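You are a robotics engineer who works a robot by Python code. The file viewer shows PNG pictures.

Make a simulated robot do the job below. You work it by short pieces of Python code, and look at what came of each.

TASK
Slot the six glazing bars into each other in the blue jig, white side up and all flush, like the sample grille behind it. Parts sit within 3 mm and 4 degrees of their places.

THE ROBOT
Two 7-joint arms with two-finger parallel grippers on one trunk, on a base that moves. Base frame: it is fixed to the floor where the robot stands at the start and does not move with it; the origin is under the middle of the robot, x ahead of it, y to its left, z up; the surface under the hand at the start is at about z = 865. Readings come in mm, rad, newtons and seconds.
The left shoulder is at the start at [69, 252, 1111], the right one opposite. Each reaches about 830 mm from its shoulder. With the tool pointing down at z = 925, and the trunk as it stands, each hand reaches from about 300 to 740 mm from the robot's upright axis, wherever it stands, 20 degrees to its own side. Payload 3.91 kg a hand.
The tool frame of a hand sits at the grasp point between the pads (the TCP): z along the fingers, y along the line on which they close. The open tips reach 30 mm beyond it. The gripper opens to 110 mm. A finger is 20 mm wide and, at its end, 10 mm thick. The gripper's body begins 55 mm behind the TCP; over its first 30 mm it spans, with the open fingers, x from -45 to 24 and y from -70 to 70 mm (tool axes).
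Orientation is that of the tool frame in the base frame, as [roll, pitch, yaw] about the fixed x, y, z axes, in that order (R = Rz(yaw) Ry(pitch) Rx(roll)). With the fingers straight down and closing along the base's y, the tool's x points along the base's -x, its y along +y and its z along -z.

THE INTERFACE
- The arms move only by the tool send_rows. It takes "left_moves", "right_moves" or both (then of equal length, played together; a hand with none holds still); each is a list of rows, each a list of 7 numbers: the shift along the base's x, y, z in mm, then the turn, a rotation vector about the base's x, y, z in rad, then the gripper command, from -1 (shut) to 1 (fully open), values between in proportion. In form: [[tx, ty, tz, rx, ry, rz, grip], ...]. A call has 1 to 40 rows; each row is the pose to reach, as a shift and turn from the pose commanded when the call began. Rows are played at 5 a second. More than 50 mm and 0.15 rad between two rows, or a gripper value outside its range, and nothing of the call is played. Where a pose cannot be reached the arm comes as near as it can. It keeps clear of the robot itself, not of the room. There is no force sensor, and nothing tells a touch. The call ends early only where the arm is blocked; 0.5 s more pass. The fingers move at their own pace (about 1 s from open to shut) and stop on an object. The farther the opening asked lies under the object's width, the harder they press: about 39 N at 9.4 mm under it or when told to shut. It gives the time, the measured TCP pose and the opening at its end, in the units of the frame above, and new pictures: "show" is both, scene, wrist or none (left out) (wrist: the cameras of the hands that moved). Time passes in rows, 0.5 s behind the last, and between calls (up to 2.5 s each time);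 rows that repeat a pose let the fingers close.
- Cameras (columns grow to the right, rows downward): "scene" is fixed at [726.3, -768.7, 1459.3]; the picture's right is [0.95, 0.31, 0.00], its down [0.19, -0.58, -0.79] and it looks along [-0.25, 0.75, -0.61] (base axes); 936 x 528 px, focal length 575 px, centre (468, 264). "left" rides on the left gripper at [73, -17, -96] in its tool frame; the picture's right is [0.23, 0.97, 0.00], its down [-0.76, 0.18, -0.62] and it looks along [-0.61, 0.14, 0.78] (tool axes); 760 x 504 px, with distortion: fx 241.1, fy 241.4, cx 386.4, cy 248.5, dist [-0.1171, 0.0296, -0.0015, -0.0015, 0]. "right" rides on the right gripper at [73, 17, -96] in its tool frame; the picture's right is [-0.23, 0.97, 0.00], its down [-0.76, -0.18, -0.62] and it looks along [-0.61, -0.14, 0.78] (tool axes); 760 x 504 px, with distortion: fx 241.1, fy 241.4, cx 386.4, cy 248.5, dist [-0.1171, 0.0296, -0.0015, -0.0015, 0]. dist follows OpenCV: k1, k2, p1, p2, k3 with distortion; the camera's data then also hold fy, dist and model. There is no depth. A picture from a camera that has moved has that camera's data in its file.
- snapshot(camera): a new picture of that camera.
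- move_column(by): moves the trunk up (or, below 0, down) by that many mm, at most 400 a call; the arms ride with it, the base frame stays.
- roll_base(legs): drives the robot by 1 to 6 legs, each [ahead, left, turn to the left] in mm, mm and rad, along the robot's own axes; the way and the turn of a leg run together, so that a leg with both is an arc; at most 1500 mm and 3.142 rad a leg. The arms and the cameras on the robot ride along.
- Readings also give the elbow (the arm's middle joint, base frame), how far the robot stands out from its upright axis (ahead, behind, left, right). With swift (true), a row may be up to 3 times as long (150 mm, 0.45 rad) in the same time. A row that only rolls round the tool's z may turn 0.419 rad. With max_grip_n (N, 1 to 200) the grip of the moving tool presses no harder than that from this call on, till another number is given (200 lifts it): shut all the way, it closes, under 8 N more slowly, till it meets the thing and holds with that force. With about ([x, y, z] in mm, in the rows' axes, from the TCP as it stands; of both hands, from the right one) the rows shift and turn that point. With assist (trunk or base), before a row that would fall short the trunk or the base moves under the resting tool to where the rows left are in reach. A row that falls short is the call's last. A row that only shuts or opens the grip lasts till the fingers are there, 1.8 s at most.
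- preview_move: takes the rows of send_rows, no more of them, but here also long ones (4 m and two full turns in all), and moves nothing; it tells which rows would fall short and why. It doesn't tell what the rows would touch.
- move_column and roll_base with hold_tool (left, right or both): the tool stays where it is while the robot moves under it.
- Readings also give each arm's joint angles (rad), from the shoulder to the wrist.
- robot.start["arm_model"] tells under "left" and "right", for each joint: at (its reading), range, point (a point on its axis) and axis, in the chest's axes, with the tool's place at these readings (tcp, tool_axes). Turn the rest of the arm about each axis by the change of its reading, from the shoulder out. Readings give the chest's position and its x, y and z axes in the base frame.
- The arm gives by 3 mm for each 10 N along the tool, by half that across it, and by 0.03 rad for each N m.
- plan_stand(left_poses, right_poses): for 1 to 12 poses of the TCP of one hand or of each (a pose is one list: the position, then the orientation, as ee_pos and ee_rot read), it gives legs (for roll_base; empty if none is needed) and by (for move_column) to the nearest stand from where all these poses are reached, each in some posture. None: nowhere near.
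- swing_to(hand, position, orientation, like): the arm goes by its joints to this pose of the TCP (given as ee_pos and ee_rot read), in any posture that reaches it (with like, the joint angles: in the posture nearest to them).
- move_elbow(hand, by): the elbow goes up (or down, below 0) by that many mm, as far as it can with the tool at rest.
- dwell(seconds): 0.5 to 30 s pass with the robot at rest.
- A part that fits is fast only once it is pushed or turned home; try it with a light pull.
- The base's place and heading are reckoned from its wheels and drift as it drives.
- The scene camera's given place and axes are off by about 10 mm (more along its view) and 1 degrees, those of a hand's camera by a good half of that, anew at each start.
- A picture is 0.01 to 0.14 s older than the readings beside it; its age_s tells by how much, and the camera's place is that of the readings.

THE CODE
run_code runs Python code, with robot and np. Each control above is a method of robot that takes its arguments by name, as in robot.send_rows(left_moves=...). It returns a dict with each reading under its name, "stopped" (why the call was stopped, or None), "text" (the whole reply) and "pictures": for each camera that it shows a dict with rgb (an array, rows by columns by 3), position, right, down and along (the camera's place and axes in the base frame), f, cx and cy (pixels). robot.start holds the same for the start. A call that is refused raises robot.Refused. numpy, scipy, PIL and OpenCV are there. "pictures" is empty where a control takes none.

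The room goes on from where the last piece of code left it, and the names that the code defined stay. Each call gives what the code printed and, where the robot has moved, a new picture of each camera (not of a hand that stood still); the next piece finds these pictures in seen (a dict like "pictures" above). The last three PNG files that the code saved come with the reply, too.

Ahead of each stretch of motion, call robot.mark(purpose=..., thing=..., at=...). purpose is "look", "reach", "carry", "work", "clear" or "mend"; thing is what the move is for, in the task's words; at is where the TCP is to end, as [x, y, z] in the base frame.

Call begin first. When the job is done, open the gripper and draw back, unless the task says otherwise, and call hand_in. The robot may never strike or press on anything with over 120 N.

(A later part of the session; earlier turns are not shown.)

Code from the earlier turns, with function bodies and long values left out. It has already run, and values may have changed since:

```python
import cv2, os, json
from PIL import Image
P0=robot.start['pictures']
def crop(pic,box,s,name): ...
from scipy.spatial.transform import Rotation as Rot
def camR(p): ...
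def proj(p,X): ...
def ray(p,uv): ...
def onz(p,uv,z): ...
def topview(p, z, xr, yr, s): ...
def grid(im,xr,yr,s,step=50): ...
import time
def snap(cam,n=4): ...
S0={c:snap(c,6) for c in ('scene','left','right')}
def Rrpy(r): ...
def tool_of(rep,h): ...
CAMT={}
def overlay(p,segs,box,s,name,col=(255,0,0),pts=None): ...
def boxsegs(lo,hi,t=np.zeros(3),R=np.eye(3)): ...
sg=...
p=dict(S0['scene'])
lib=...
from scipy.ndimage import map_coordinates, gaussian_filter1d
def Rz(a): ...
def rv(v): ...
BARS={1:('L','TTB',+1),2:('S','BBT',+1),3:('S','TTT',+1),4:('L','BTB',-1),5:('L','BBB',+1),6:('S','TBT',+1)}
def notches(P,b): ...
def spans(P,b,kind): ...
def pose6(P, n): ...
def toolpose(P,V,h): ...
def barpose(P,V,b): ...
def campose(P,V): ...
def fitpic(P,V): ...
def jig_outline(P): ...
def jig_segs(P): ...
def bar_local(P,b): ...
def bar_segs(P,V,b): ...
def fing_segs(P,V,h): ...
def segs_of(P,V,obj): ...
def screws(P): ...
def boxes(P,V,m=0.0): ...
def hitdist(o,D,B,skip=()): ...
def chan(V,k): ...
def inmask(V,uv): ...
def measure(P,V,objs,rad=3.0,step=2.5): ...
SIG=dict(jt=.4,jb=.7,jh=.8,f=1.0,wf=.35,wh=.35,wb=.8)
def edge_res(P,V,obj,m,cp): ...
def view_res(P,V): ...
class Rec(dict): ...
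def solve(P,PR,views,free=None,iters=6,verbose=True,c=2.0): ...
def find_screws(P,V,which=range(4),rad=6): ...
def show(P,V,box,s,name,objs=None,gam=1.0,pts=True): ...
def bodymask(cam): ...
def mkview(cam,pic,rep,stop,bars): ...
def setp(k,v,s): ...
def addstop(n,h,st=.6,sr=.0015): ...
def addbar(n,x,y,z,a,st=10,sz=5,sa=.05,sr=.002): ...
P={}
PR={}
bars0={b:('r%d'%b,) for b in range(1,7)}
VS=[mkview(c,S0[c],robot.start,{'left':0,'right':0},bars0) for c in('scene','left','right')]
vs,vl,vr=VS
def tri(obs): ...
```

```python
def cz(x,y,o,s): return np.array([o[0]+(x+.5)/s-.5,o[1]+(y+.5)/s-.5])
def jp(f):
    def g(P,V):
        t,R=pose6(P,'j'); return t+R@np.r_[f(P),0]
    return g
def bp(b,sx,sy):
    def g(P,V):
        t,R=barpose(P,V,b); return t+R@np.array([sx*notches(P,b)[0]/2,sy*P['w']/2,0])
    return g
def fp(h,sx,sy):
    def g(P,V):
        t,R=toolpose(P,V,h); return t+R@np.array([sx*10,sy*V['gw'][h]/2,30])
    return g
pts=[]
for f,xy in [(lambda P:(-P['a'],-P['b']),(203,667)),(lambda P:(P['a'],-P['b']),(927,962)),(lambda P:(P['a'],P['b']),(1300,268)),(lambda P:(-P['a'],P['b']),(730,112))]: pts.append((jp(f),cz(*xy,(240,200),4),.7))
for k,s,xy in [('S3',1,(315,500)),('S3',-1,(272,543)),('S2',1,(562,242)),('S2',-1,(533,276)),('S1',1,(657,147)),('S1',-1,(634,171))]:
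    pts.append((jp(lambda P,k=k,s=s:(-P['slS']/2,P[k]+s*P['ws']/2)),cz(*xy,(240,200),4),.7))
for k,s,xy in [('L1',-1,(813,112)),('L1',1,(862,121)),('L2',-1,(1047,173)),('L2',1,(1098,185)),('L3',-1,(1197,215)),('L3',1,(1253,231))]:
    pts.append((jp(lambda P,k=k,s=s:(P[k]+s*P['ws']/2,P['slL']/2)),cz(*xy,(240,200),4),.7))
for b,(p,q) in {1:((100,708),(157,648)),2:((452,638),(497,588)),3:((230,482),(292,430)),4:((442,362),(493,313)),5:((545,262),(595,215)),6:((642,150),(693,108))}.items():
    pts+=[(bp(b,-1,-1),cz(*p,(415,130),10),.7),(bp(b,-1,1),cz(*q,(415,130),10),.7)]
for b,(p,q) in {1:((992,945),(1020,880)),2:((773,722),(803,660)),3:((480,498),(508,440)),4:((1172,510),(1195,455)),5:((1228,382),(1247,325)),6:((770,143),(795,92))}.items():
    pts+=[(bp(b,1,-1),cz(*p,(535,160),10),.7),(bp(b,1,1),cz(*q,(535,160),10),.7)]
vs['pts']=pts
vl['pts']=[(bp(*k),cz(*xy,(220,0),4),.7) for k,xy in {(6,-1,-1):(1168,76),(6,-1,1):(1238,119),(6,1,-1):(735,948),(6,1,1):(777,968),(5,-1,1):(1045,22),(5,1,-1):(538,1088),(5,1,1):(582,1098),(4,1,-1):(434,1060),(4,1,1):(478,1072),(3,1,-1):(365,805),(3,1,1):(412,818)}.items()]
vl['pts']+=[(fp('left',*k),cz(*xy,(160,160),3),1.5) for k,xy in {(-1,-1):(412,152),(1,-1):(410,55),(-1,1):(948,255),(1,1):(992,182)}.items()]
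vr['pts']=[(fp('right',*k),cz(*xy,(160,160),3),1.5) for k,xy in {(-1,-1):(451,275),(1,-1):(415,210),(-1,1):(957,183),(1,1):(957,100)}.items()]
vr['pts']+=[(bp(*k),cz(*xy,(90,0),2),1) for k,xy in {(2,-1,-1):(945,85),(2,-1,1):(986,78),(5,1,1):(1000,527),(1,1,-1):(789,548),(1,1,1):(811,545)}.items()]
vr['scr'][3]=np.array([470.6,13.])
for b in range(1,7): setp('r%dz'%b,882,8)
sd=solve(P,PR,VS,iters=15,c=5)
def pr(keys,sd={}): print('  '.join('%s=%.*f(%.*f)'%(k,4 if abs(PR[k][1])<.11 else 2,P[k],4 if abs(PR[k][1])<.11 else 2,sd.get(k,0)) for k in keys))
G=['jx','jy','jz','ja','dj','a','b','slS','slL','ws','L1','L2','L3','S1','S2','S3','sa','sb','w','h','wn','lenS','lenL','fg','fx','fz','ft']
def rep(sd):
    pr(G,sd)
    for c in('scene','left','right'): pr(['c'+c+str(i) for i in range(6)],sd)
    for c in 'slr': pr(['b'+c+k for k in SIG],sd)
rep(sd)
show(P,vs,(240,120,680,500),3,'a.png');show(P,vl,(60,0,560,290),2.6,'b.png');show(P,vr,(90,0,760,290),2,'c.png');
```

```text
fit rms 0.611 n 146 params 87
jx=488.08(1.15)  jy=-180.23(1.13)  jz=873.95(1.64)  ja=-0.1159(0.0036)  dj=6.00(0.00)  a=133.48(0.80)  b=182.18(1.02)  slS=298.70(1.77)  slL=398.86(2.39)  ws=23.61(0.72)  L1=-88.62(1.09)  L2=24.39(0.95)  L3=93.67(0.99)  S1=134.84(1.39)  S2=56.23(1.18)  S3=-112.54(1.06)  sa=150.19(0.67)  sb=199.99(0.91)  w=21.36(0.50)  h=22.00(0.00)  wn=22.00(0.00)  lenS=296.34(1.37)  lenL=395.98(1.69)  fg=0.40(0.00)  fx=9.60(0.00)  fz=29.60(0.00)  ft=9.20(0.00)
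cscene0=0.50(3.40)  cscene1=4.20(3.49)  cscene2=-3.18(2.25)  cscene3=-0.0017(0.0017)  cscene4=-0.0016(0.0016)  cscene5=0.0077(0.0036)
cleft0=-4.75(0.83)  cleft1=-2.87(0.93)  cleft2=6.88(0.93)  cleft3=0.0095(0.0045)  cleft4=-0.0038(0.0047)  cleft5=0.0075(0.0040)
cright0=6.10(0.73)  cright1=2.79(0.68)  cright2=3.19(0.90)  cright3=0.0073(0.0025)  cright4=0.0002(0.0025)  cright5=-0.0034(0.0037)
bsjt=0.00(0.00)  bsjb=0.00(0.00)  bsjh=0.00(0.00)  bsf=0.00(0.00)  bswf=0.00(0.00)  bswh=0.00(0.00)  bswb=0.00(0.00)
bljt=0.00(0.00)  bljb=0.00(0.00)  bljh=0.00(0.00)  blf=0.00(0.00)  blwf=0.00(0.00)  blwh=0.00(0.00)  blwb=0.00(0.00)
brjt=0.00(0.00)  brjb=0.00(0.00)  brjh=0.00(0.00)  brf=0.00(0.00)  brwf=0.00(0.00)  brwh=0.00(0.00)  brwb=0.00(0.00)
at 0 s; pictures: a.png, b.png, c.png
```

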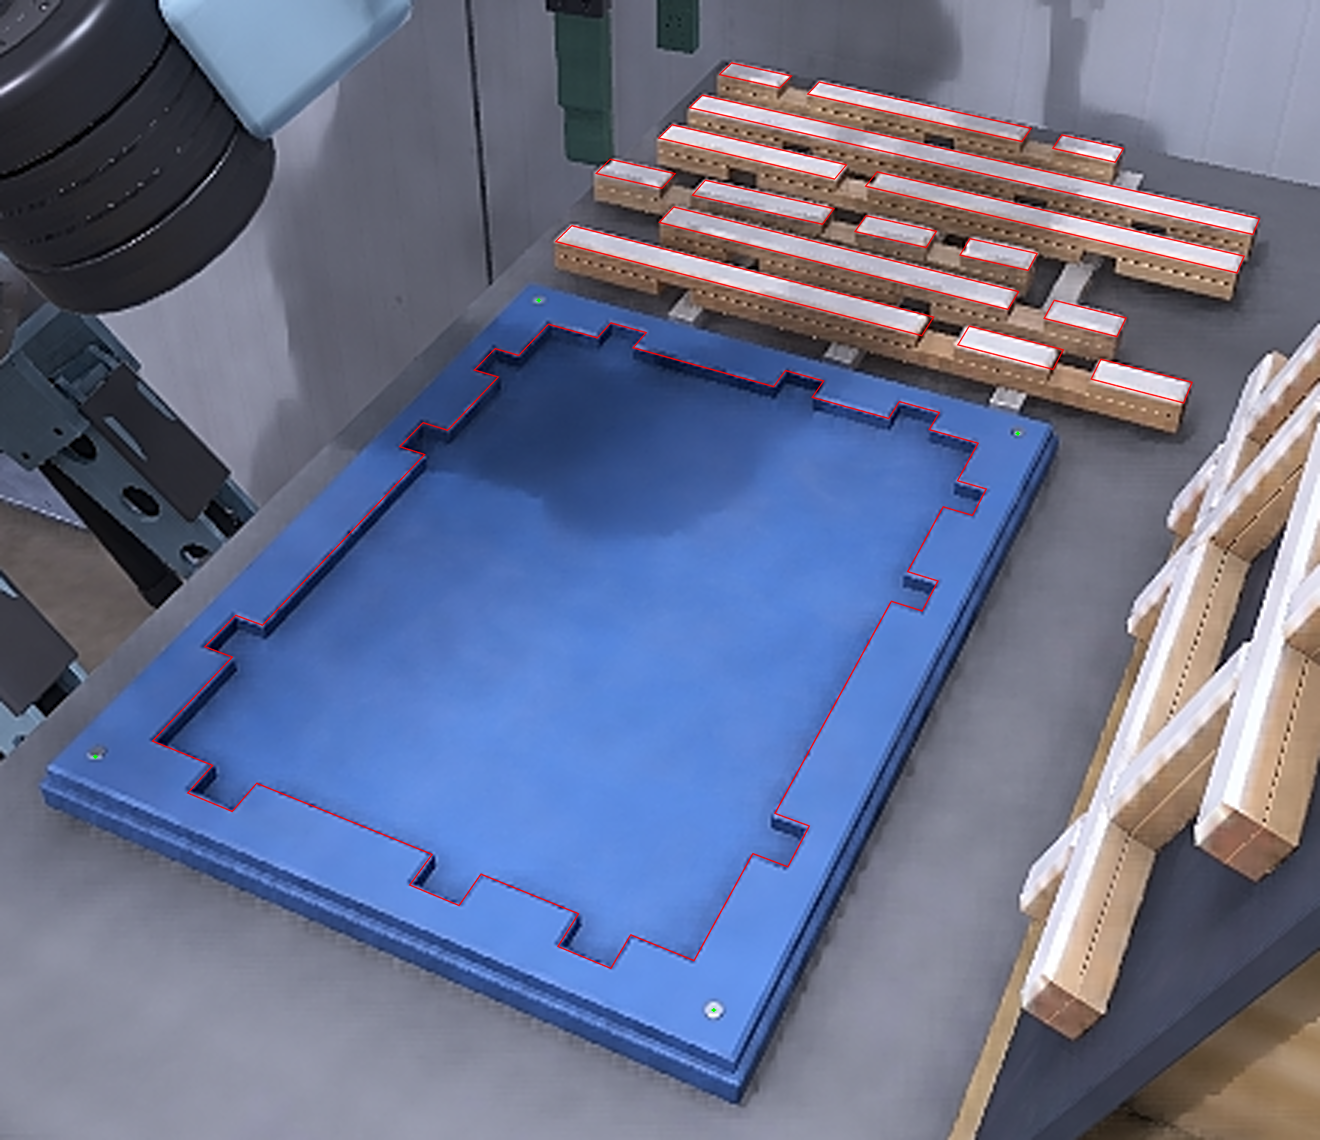

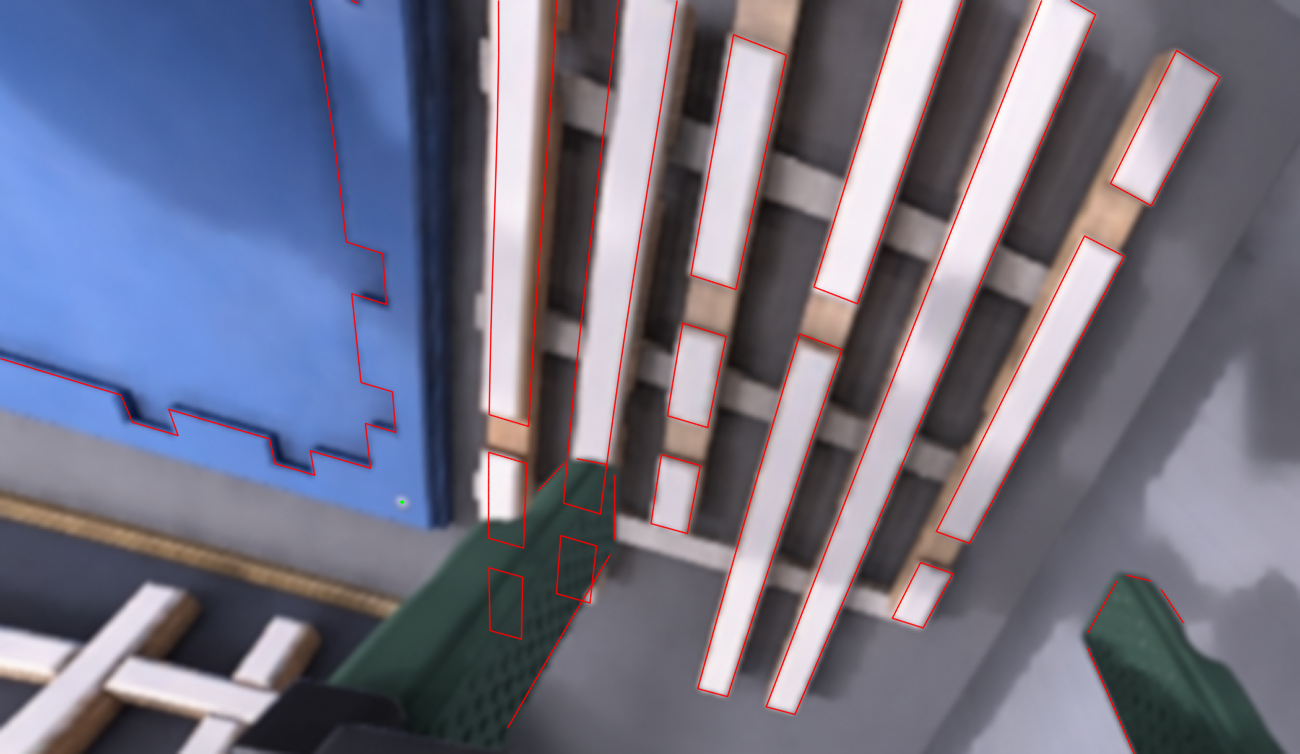

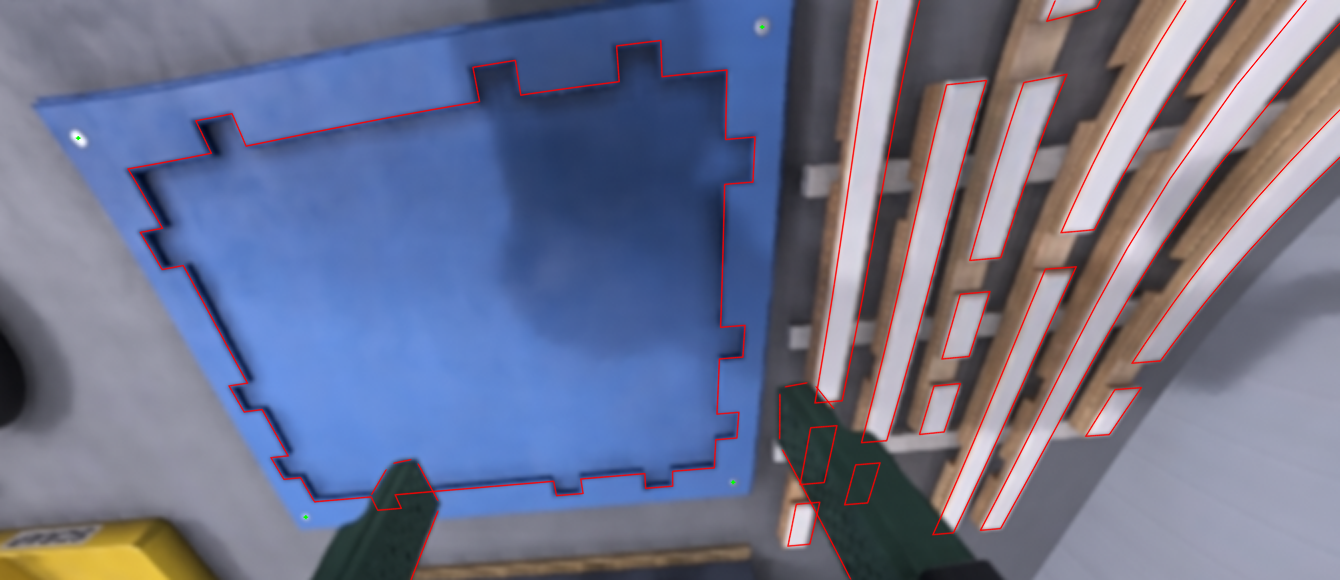

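```python
for V in VS: V['pts0']=V.pop('pts',[])
for V in VS: V['pts']=[]
vs['scr'].pop(0,None)
def remeasure(V,rad=2.5,objs=None):
    if objs is None: objs=['jig']+list(V['bars'])+([V['cam']] if V['cam']!='scene' else [])
    V['m']=measure(P,V,objs,rad=rad)
t0=time.time()
for rad in(3.5,2.5,2,2):
    for V in VS: remeasure(V,rad)
    sd=solve(P,PR,VS)
print(time.time()-t0)
rep(sd)
for b in range(1,7): pr(['r%d%s'%(b,k) for k in 'xyzarp'],sd)
def stats(V):
    cp=campose(P,V); o=[]
    for obj,m in V['m'].items():
        r=edge_res(P,V,obj,m,cp)
        o.append('%s:'%obj+','.join('%s n%d %.2f±%.2f'%(k,(m['ki']==i).sum(),np.median(r[m['ki']==i]),r[m['ki']==i].std()) for i,k in enumerate(m['ks'])))
    print(V['cam'],' | '.join(o))
for V in VS: stats(V)
show(P,vs,(400,130,680,300),5,'a.png');show(P,vl,(160,0,560,330),3.5,'b.png');show(P,vr,(90,0,760,340),2,'c.png');
```

```text
fit rms 0.423 n 4489 params 114
fit rms 0.416 n 4712 params 114
fit rms 0.408 n 4685 params 114
fit rms 0.414 n 4722 params 114
36.42840886116028
jx=487.83(0.89)  jy=-180.95(0.83)  jz=872.44(1.42)  ja=-0.1172(0.0019)  dj=8.62(0.46)  a=134.52(0.42)  b=184.57(0.53)  slS=301.87(0.94)  slL=402.11(1.15)  ws=25.01(0.34)  L1=-89.29(0.26)  L2=25.31(0.14)  L3=94.78(0.28)  S1=135.22(0.45)  S2=54.93(0.23)  S3=-115.04(0.35)  sa=151.53(0.44)  sb=201.61(0.58)  w=21.57(0.20)  h=20.81(0.38)  wn=23.74(0.20)  lenS=298.37(0.84)  lenL=397.46(1.14)  fg=0.56(0.35)  fx=9.62(0.17)  fz=29.59(0.30)  ft=9.18(0.34)
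cscene0=0.77(2.04)  cscene1=-2.02(2.36)  cscene2=3.40(1.46)  cscene3=-0.0034(0.0008)  cscene4=-0.0039(0.0006)  cscene5=0.0073(0.0019)
cleft0=-4.17(0.52)  cleft1=-4.10(0.36)  cleft2=4.85(0.92)  cleft3=0.0026(0.0018)  cleft4=-0.0041(0.0022)  cleft5=0.0042(0.0021)
cright0=6.58(0.56)  cright1=3.49(0.35)  cright2=1.42(0.93)  cright3=0.0080(0.0015)  cright4=0.0007(0.0017)  cright5=-0.0008(0.0021)
bsjt=-0.43(0.17)  bsjb=0.25(0.21)  bsjh=-0.02(0.19)  bsf=0.00(0.00)  bswf=-0.45(0.17)  bswh=-0.22(0.17)  bswb=0.06(0.23)
bljt=-0.02(0.19)  bljb=0.03(0.22)  bljh=0.04(0.21)  blf=0.08(0.29)  blwf=-0.19(0.10)  blwh=0.06(0.10)  blwb=-0.29(0.16)
brjt=-0.19(0.16)  brjb=0.70(0.19)  brjh=0.22(0.20)  brf=0.06(0.27)  brwf=-0.46(0.12)  brwh=-0.15(0.10)  brwb=0.15(0.21)
r1x=548.18(0.81)  r1y=78.33(0.49)  r1z=883.16(1.34)  r1a=-0.1197(0.0021)  r1r=0.0002(0.0019)  r1p=-0.0014(0.0010)
r2x=554.13(0.82)  r2y=128.28(0.51)  r2z=882.90(1.34)  r2a=-0.1168(0.0023)  r2r=-0.0002(0.0019)  r2p=-0.0000(0.0012)
r3x=491.72(0.76)  r3y=178.79(0.54)  r3z=882.60(1.34)  r3a=-0.0809(0.0021)  r3r=0.0009(0.0019)  r3p=-0.0020(0.0010)
r4x=566.81(0.89)  r4y=227.03(0.62)  r4z=883.25(1.34)  r4a=-0.1173(0.0020)  r4r=0.0000(0.0019)  r4p=-0.0007(0.0010)
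r5x=571.25(0.99)  r5y=276.24(0.72)  r5z=883.38(1.34)  r5a=-0.1183(0.0022)  r5r=0.0021(0.0020)  r5p=-0.0013(0.0012)
r6x=525.55(0.91)  r6y=338.51(0.84)  r6z=883.32(1.35)  r6a=-0.1297(0.0021)  r6r=-0.0010(0.0019)  r6p=0.0001(0.0012)
scene jig:jb n141 -0.06±0.53,jh n164 0.13±0.31,jt n144 -0.04±0.27 | 1:wb n76 0.03±0.47,wf n74 0.01±0.09,wh n74 0.08±0.09 | 2:wb n6 -0.08±0.15,wf n56 0.02±0.06,wh n55 0.02±0.09 | 3:wb n8 0.09±0.14,wf n42 0.00±0.13,wh n39 -0.14±0.11 | 4:wb n28 -0.10±0.25,wf n74 -0.02±0.10,wh n72 -0.01±0.09 | 5:wf n76 -0.12±0.12,wh n75 -0.11±0.10 | 6:wf n45 0.06±0.10,wh n44 0.08±0.19
left jig:jb n87 -0.10±0.25,jh n72 -0.01±0.39,jt n89 -0.04±0.26 | 1:wb n52 -0.43±0.76,wf n36 1.61±0.79,wh n66 0.35±0.60 | 2:wb n41 -0.10±0.21,wf n69 0.11±0.18,wh n66 -0.11±0.59 | 3:wf n67 -0.46±0.51,wh n77 -0.31±0.53 | 4:wf n5 0.82±0.36,wh n209 -0.05±0.31 | 5:wf n114 -0.11±0.24,wh n119 -0.22±0.33 | 6:wb n82 0.10±0.25,wf n88 0.12±0.36,wh n95 0.23±0.26 | left:f n78 0.02±0.21
right jig:jb n157 -0.13±0.48,jh n24 0.18±0.54,jt n196 -0.07±0.47 | 1:wb n67 0.17±0.32,wf n82 0.53±0.16,wh n86 0.44±0.26 | 2:wb n39 -0.13±0.35,wf n66 0.10±0.08,wh n78 0.02±0.18 | 3:wb n81 -0.10±0.28,wf n77 -0.17±0.21,wh n69 -0.09±0.23 | 4:wb n74 -0.13±0.41,wf n103 0.02±0.15,wh n109 -0.01±0.21 | 5:wb n70 0.13±0.33,wf n119 -0.45±0.15,wh n116 -0.37±0.21 | 6:wb n70 -0.43±0.62,wf n76 0.11±0.15,wh n68 -0.09±0.09 | right:f n74 0.09±0.49
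at 0 s; pictures: a.png, b.png, c.png
```

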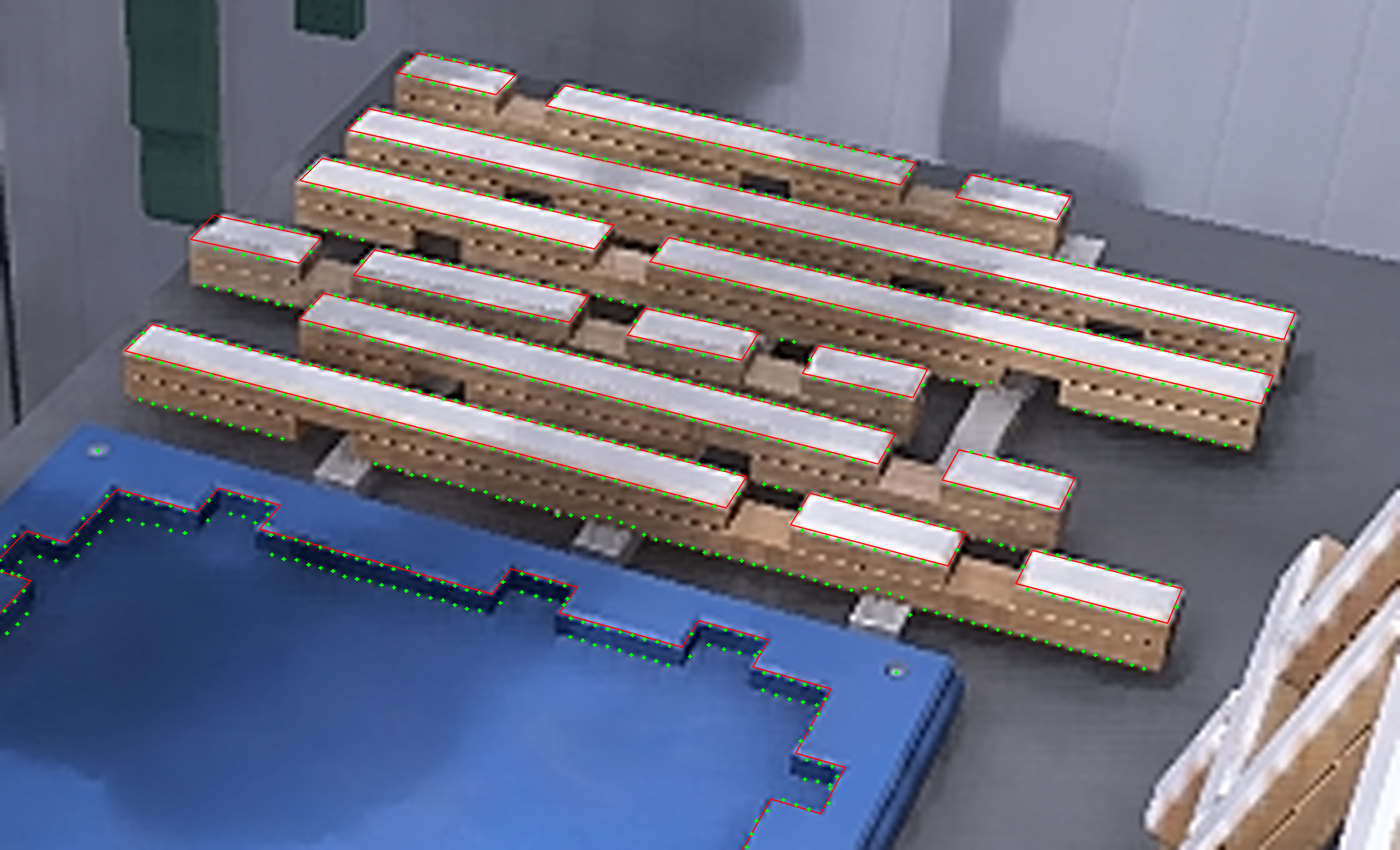

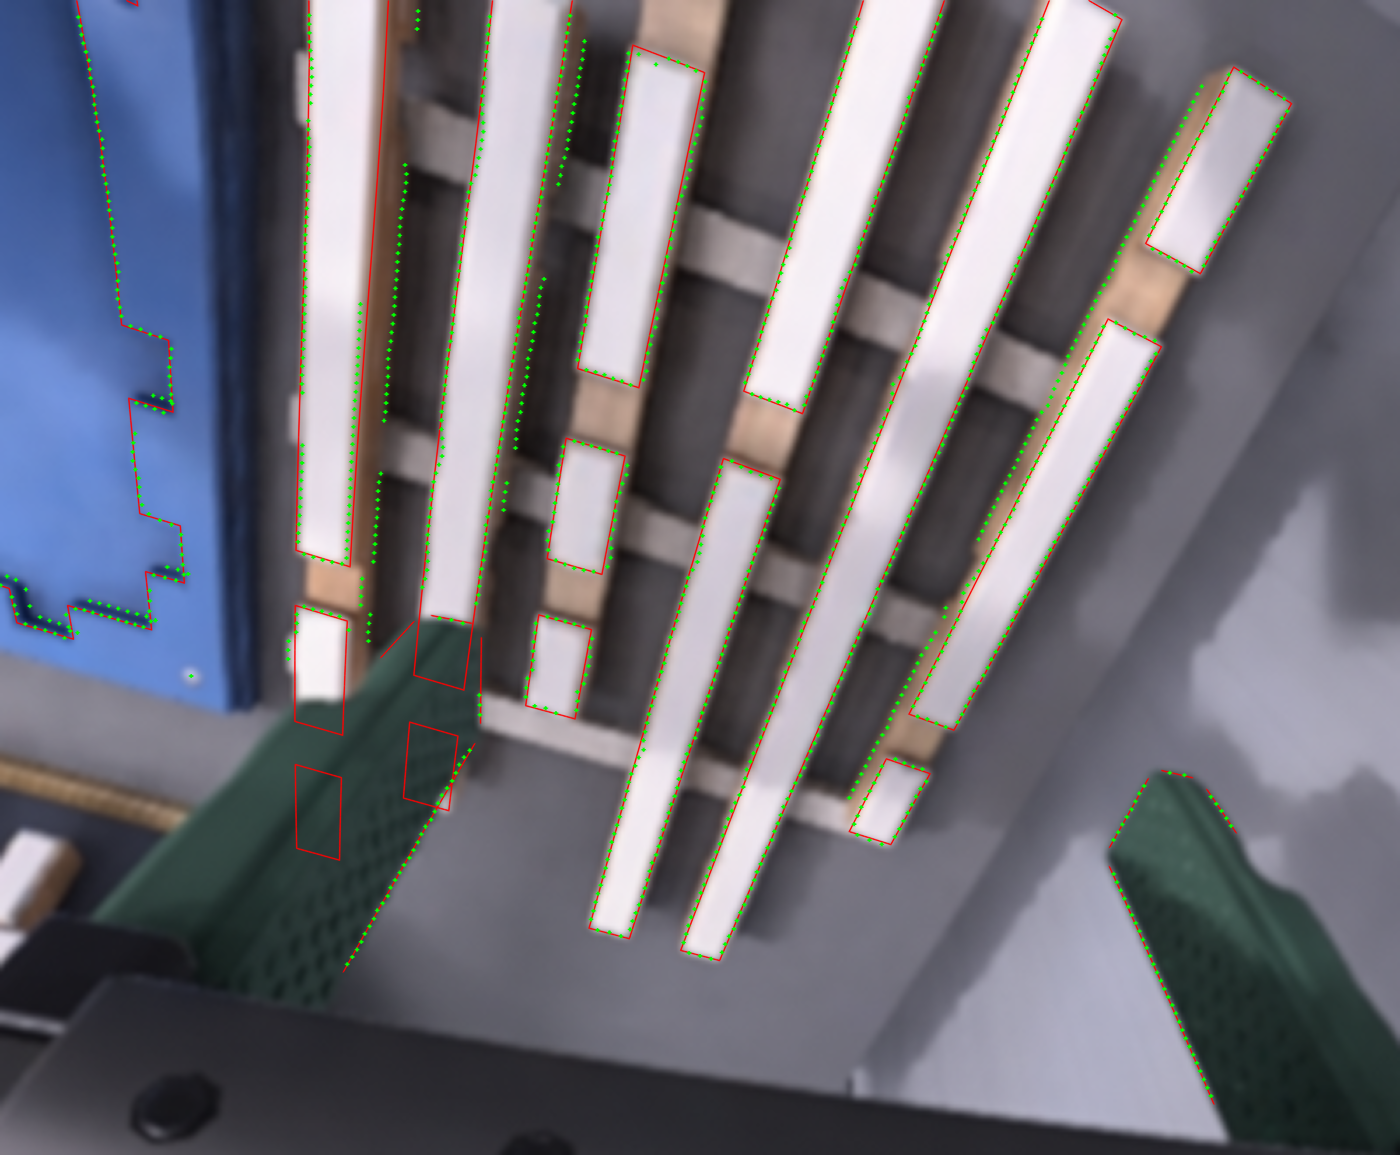

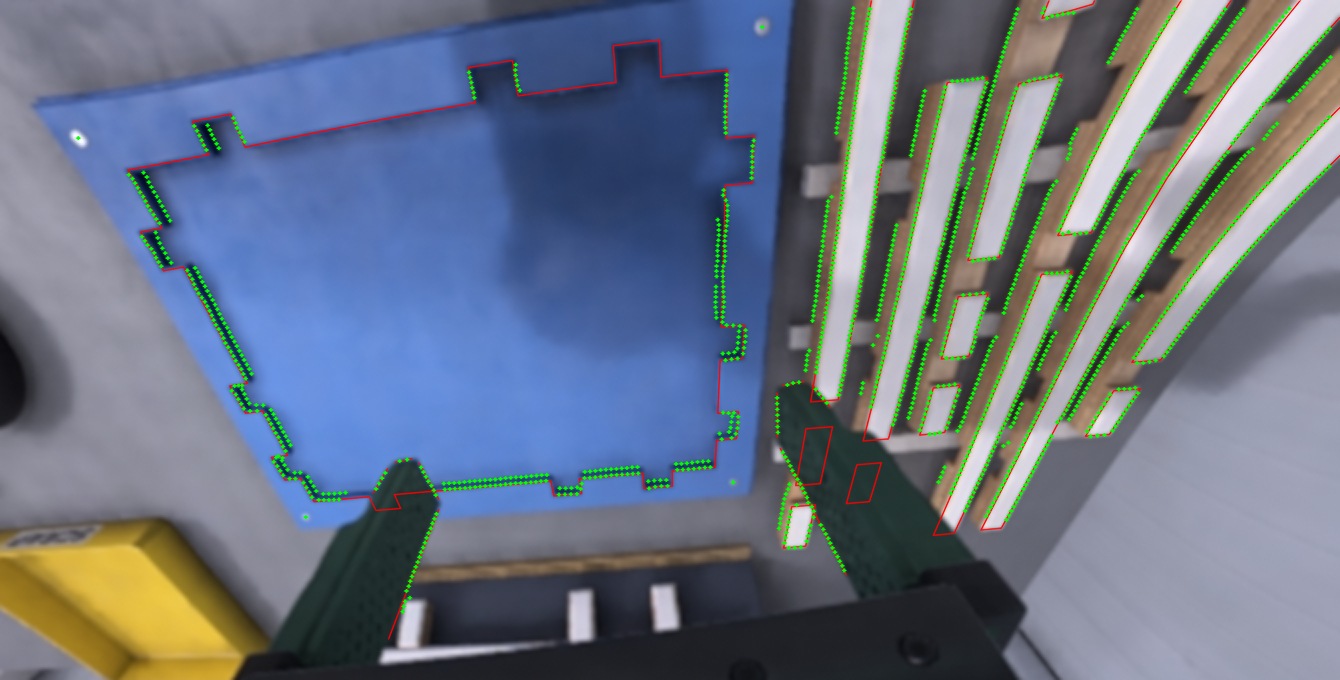

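```python
fr=[robot.snapshot(camera='left')['pictures']['left'] for i in range(3)]
print([f['rgb'].mean((0,1)).round(1) for f in [P0['left']]+fr])
ims=[cv2.resize(f['rgb'][0:210,235:335],None,fx=4,fy=4,interpolation=cv2.INTER_CUBIC) for f in [P0['left']]+fr]
Image.fromarray(np.hstack(ims)).save('a.png')
d=fr[0]['rgb'].astype(float)-fr[1]['rgb']
Image.fromarray(np.clip(128+d*4,0,255).astype(np.uint8)).save('b.png')
crop(S0['scene'],(670,230,790,390),8,'c.png')
np.set_printoptions(linewidth=200,suppress=True,precision=3)
print(S0['left']['rgb'][40,240:335].T)
```

```text
[array([ 99.2, 103.4, 119.5]), array([106.5, 111. , 128.1]), array([117.5, 122.9, 140.8]), array([102.7, 107. , 123.7])]
[[ 45  50  54  57  58  59  70 108 163 213 237 242 240 240 239 239 239 239 239 239 239 240 240 239 224 198 169 150 133 112  96  90  87  80  74  72  72  75  79  85  93 103 111 117 121 126 130 132 133
  135 136 137 137 135 135 140 154 180 206 222 225 223 223 222 222 220 219 217 216 216 216 216 212 200 181 162 140 112  91  85  82  71  49  29  27  28  28  27  26  26  27  29  30  34  60]
 [ 43  48  51  54  54  54  62  95 147 197 223 232 232 232 232 232 232 233 233 232 232 232 232 228 211 179 146 123 104  83  69  65  63  58  54  56  60  65  71  77  84  93 102 107 111 116 120 122 123
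  125 126 128 128 126 126 130 145 170 198 215 219 216 216 214 214 213 212 210 210 210 210 210 205 193 173 152 128  98  75  68  67  58  39  22  22  24  24  23  22  22  24  26  27  30  55]
 [ 50  56  59  62  62  60  66  97 149 200 229 239 240 241 241 241 241 241 241 241 241 241 241 237 217 181 142 113  91  68  54  52  51  48  46  49  55  63  71  78  85  94 103 108 113 118 123 125 126
  128 129 131 131 129 129 134 149 177 207 225 230 228 228 227 226 225 224 223 222 222 222 222 216 203 182 158 129  96  70  62  60  53  36  21  22  24  25  24  24  24  26  28  29  33  59]]
at 0 s; pictures: a.png, b.png, c.png
```

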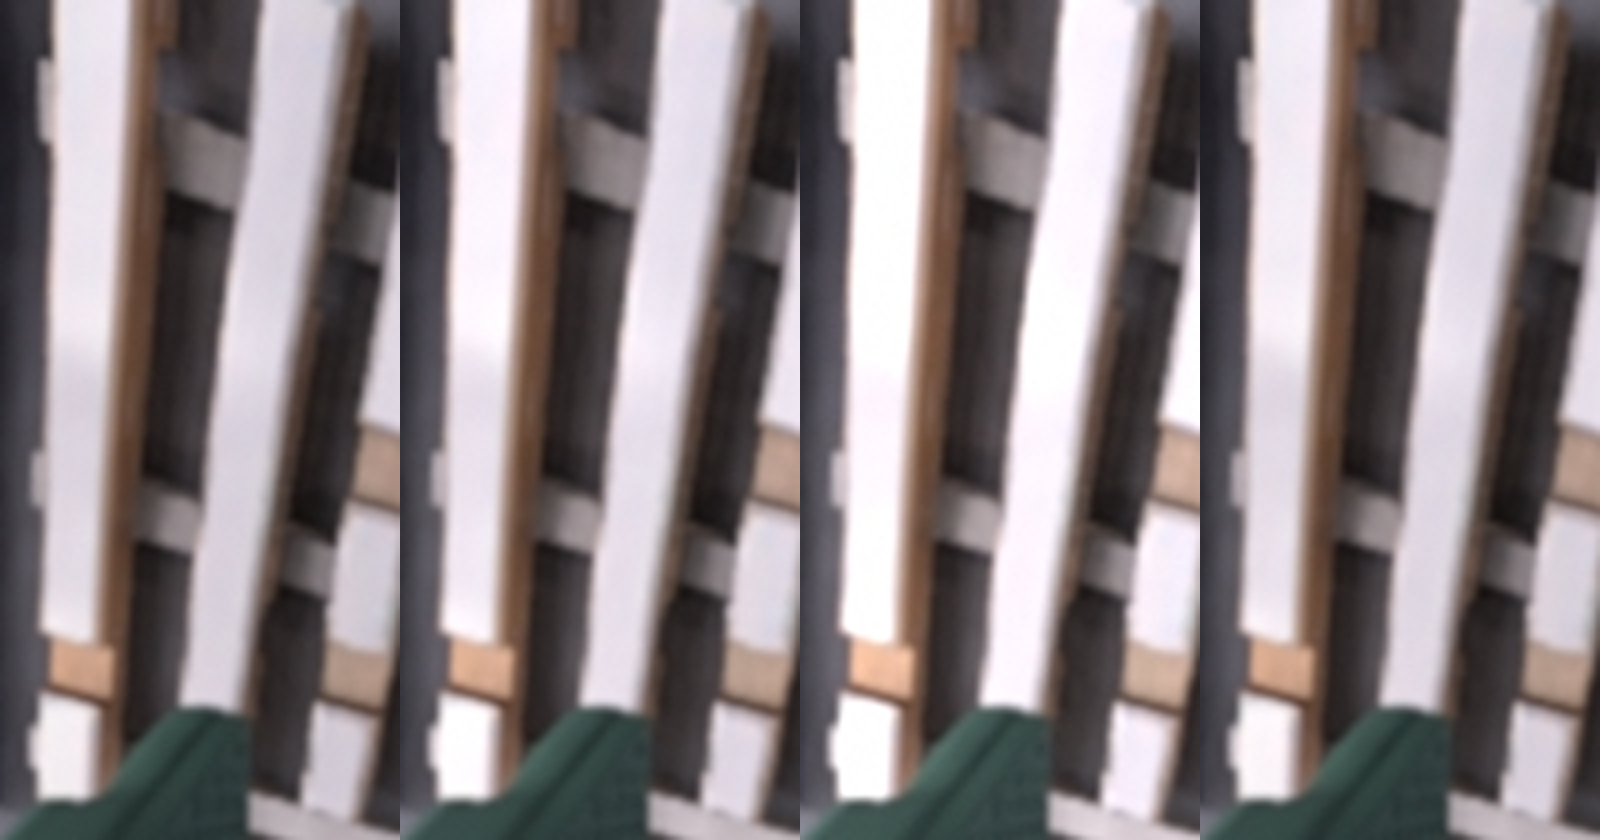

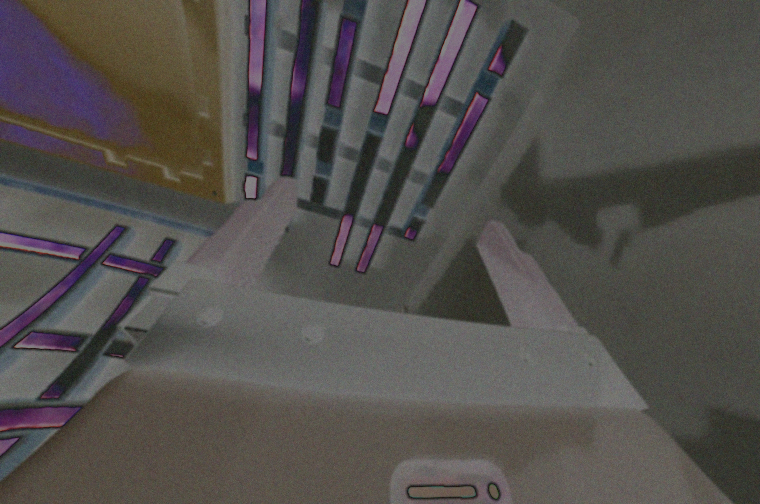

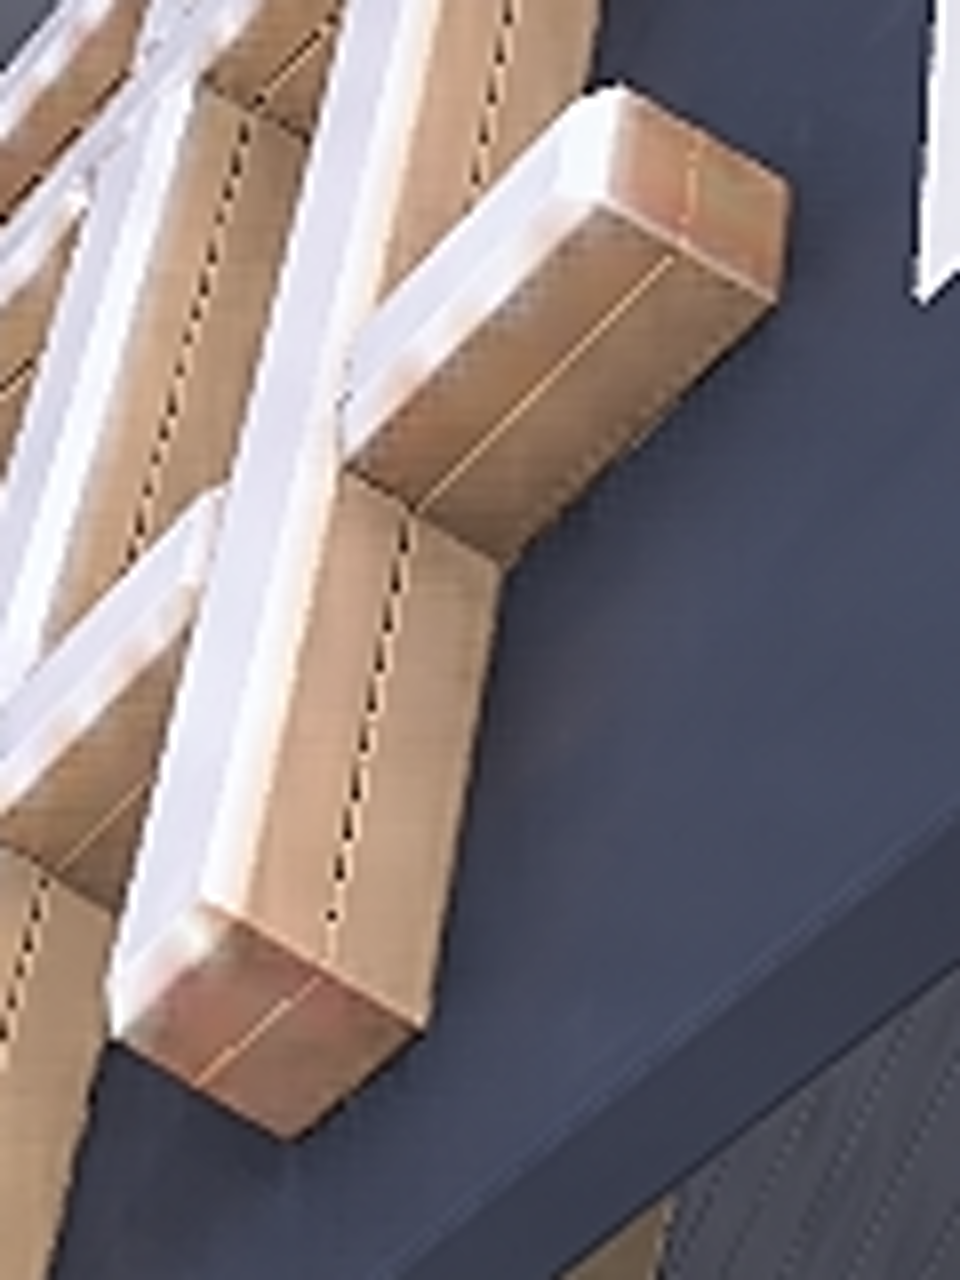

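```python
SIG.update(wf=1.0)
ps=fitpic(P,vs)
print('floor line',onz(ps,[(0,199),(100,237),(200,275),(270,298)],0))
print('table edge',onz(ps,[(485,139),(701,187),(100,505),(240,375)],855))
print('sample top',tri([(ps,(770,128)),(fitpic(P,vl),(0,430))]))
crop(S0['scene'],(0,0,936,528),1.6,'a.png')
def rows_to(h,rep_,pos,yaw,grip=0,n=1):
    t,R=tool_of(rep_,h); Rt=Rz(yaw)@np.diag([-1.,1,-1])
    return list(np.array(pos)-t)+list(Rot.from_matrix(Rt@R.T).as_rotvec())+[grip]
def jigpt(u,v,z=0):
    t,R=pose6(P,'j'); return t+R@np.array([u,v,z])
ja=P['ja']
tg={3:(jigpt(-8,P['S3']),0),1:(jigpt(P['L2'],0),np.pi/2),6:(jigpt(-8,P['S1']),0),4:(jigpt(P['L1'],0),-np.pi/2),2:(jigpt(-8,P['S2']),0),5:(jigpt(P['L3'],0),np.pi/2)}
for h in('left','right'):
  for b in(3,1,6,4,2,5):
    t,R=pose6(P,'r%d'%b); pk=t+[0,0,13]; pl=tg[b][0].copy(); pl[2]=899
    rows=[rows_to(h,robot.start,pk+[0,0,60],P['r%da'%b]),rows_to(h,robot.start,pk,P['r%da'%b]),rows_to(h,robot.start,pk+[0,0,60],P['r%da'%b]),rows_to(h,robot.start,pl+[0,0,60],ja+tg[b][1]),rows_to(h,robot.start,pl,ja+tg[b][1])]
    try: r=robot.preview_move(**{h+'_moves':rows}); print(h,b,pk.round(),pl.round(),r['text'])
    except Exception as e: print(h,b,'ERR',e)
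```

```text
floor line [[-2153.213   749.494     0.   ]
 [-1450.667   657.867     0.   ]
 [ -862.486   581.156     0.   ]
 [ -516.541   552.211     0.   ]]
table edge [[ 364.606  431.526  855.   ]
 [ 853.806  364.396  855.   ]
 [ 231.729 -581.028  855.   ]
 [ 263.282 -371.296  855.   ]]
sample top [ 847.544  -91.37  1160.568]
left 3 [492. 179. 896.] [ 466. -294.  899.] left hand would fall short: row 4, 5 (row 4: the arm would meet the other arm; short by 328.0 mm and 0.017 rad; no clear posture reaches the last pose from here; it does with the base 141.0 mm ahead and -141.0 to the left; with assist the robot looks for a place from which the rows are in reach)
left 1 [548.  78. 896.] [ 513. -184.  899.] left hand would fall short: row 4, 5 (row 4: the arm would meet the other arm; short by 152.0 mm and 0.908 rad; no clear posture reaches the last pose from here; it does with the base 0.0 mm ahead and -200.0 to the left; it does with the tool turned by [-0.052, -0.524, 0.0] rad about the base axes; with assist the robot looks for a place from which the rows are in reach)
left 6 [526. 339. 896.] [496. -46. 899.] left hand would fall short: row 4, 5 (row 4: the arm would meet the other arm; short by 72.0 mm and 0.0 rad; the last pose is in reach with the trunk moved by 50.0 mm; with assist the robot looks for a place from which the rows are in reach)
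left 4 [567. 227. 896.] [ 399. -171.  899.] left hand would fall short: row 4, 5 (row 4: the arm would meet the other arm; short by 220.0 mm and 0.803 rad; another posture of the arm reaches the last pose; with assist the robot looks for a place from which the rows are in reach)
left 2 [554. 128. 896.] [ 486. -125.  899.] left hand would fall short: row 4, 5 (row 4: the arm would meet the other arm; short by 135.0 mm and 0.0 rad; the last pose is in reach with the trunk moved by 50.0 mm; with assist the robot looks for a place from which the rows are in reach)
left 5 [571. 276. 896.] [ 582. -192.  899.] left hand would fall short: row 4, 5 (row 4: the arm would meet the other arm; short by 134.0 mm and 0.454 rad; no clear posture reaches the last pose from here; it does with the base 0.0 mm ahead and -200.0 to the left; with assist the robot looks for a place from which the rows are in reach)
right 3 [492. 179. 896.] [ 466. -294.  899.] right hand would fall short: row 1, 2, 3 (row 1: the arm would meet the robot's body; short by 40.0 mm and 0.017 rad; another posture of the arm reaches the last pose; with assist the robot looks for a place from which the rows are in reach)
right 1 [548.  78. 896.] [ 513. -184.  899.] right hand would fall short: row 4, 5 (row 4: joint 7 at its end (1 is at the shoulder); short by 70.0 mm and 0.401 rad; another posture of the arm reaches the last pose; with assist the robot looks for a place from which the rows are in reach)
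right 6 [526. 339. 896.] [496. -46. 899.] right hand would fall short: row 1, 2, 3, 4 (row 1: the arm would meet the robot's body; short by 224.0 mm and 0.052 rad; another posture of the arm reaches the last pose; with assist the robot looks for a place from which the rows are in reach)
right 4 [567. 227. 896.] [ 399. -171.  899.] right hand would fall short: row 1, 2, 3, 4 (row 1: the arm would meet the robot's body; short by 123.0 mm and 0.052 rad; another posture of the arm reaches the last pose; with assist the robot looks for a place from which the rows are in reach)
right 2 [554. 128. 896.] [ 486. -125.  899.] right hand would fall short: row 1, 2, 3 (row 1: the arm would meet the robot's body; short by 12.0 mm and 0.0 rad; another posture of the arm reaches the last pose; with assist the robot looks for a place from which the rows are in reach)
right 5 [571. 276. 896.] [ 582. -192.  899.] right hand would fall short: row 1, 2, 3, 4, 5 (row 1: the arm would meet the robot's body; short by 177.0 mm and 0.052 rad; another posture of the arm reaches the last pose; with assist the robot looks for a place from which the rows are in reach)
at 0 s; pictures: scene, a.png
```

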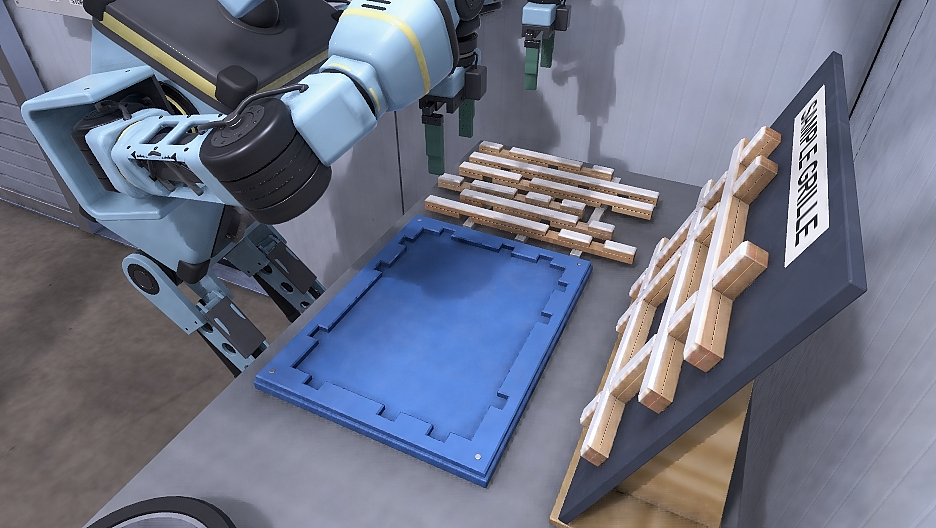

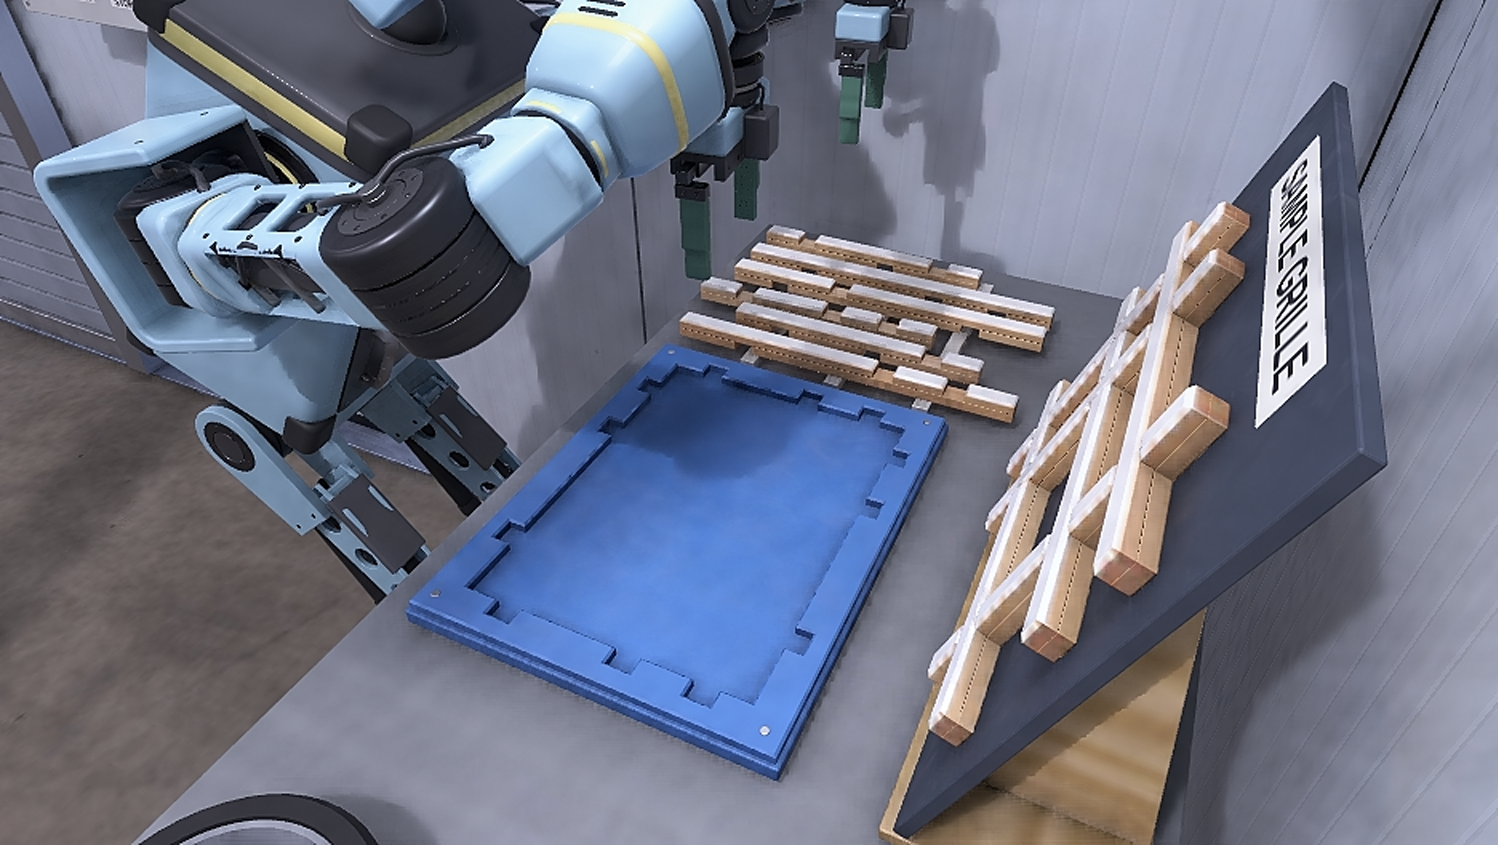

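```python
def planeview(p,O,ex,ey,W,H,s):
    xs=np.arange(int(W*s))/s; ys=np.arange(int(H*s))/s
    X=O+xs[None,:,None]*ex+ys[:,None,None]*ey
    uv=proj(p,X).astype(np.float32); D=X-p['position']; bad=(D@p['along'])<.33*np.linalg.norm(D,axis=-1); uv[bad]=-10
    return cv2.remap(p['rgb'],uv[...,0],uv[...,1],cv2.INTER_CUBIC)
eu=Rz(P['ja'])[:,0]; ev=Rz(P['ja'])[:,1]
pl_=fitpic(P,vl); pr_=fitpic(P,vr)
rowsI=[]
for y0 in(520,600,680,760):
    O=np.array([0,y0,1100.])+eu*100
    rowsI.append(np.hstack([planeview(p,O,eu,np.array([0,0,-1.]),900,550,.5) for p in(ps,pl_,pr_)]))
im=np.vstack(rowsI); im=np.clip((im.astype(float)-60)*2,0,255).astype(np.uint8)
Image.fromarray(im).save('a.png')
```

```text
at 0 s; pictures: a.png
```

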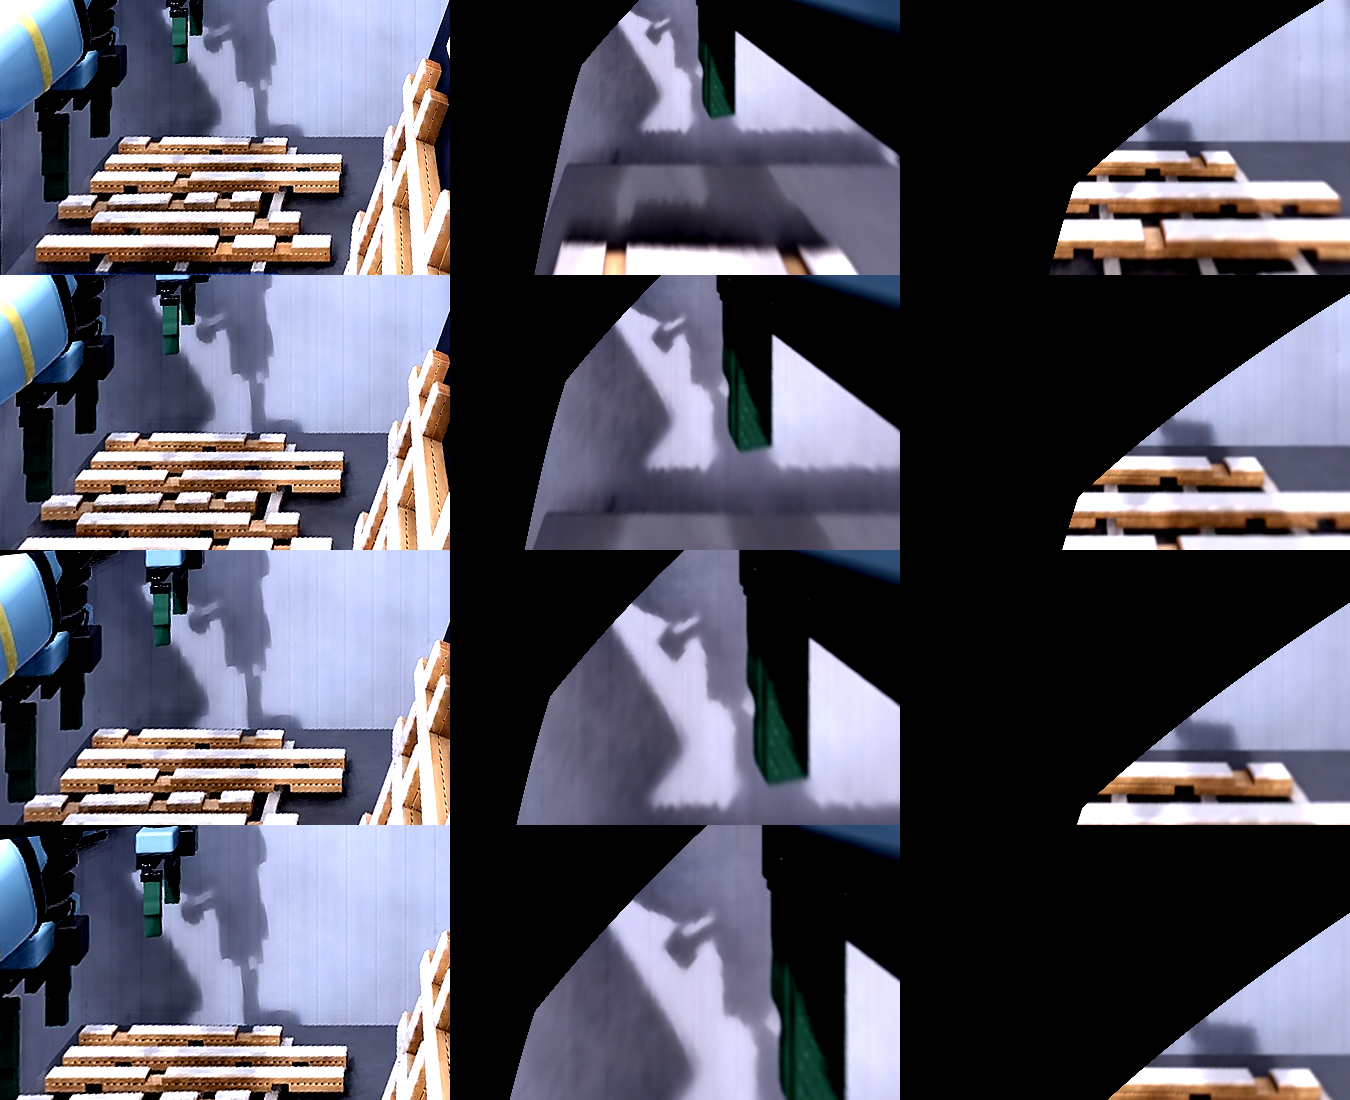

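```python
print('wall pts',tri([(ps,(562,86)),(pl_,(606,217))]))
def emul(pos,yaw,base):
    b0=np.array([4.1,-2.2,0]); q=Rz(-base[2])@(np.array(pos)-b0-[base[0],base[1],0])+b0
    return q,yaw-base[2]
def seq(base):
    out=[]
    for b in(3,1,6,4,2,5):
        t,R=pose6(P,'r%d'%b); pk=t+[0,0,13]; pl=tg[b][0].copy(); pl[2]=899; a=P['r%da'%b]; c=ja+tg[b][1]
        out.append([emul(p,y,base) for p,y in((pk+[0,0,60],a),(pk,a),(pk+[0,0,60],a),(pl+[0,0,60],c),(pl,c),(pl+[0,0,60],c))])
    return out
for base in[(-26,-200,0),(-26,-200,-.117),(-20,-150,-.117),(0,-170,-.117),(-30,-230,-.117)]:
    sq=seq(base); print(base)
    for i in range(0,6,2):
        L=[rows_to('left',robot.start,p,y) for s in sq[i:i+2] for p,y in s]
        q,y=emul((320,-530,1114),.3,base); Rr=[rows_to('right',robot.start,q,y,1)]*(len(L)+1)
        L=[[0,0,0,0,0,0,1]]+L
        try: r=robot.preview_move(left_moves=L,right_moves=Rr); print('  ',i,r['text'][:330])
        except Exception as e: print('ERR',e)
print({k:v for k,v in r.items()})
```

```text
wall pts [521.054 519.741 972.725]
(-26, -200, 0)
   0 every row is in reach
   2 every row is in reach
   4 every row is in reach
(-26, -200, -0.117)
   0 every row is in reach
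   2 every row is in reach
   4 every row is in reach
(-20, -150, -0.117)
   0 every row is in reach
   2 every row is in reach
   4 every row is in reach
(0, -170, -0.117)
   0 every row is in reach
   2 every row is in reach
   4 every row is in reach
(-30, -230, -0.117)
   0 every row is in reach
   2 every row is in reach
   4 every row is in reach
{'stopped': None, 'text': 'every row is in reach', 'every row is in reach': '', 'pictures': {}}
at 0 s; pictures: scene
```

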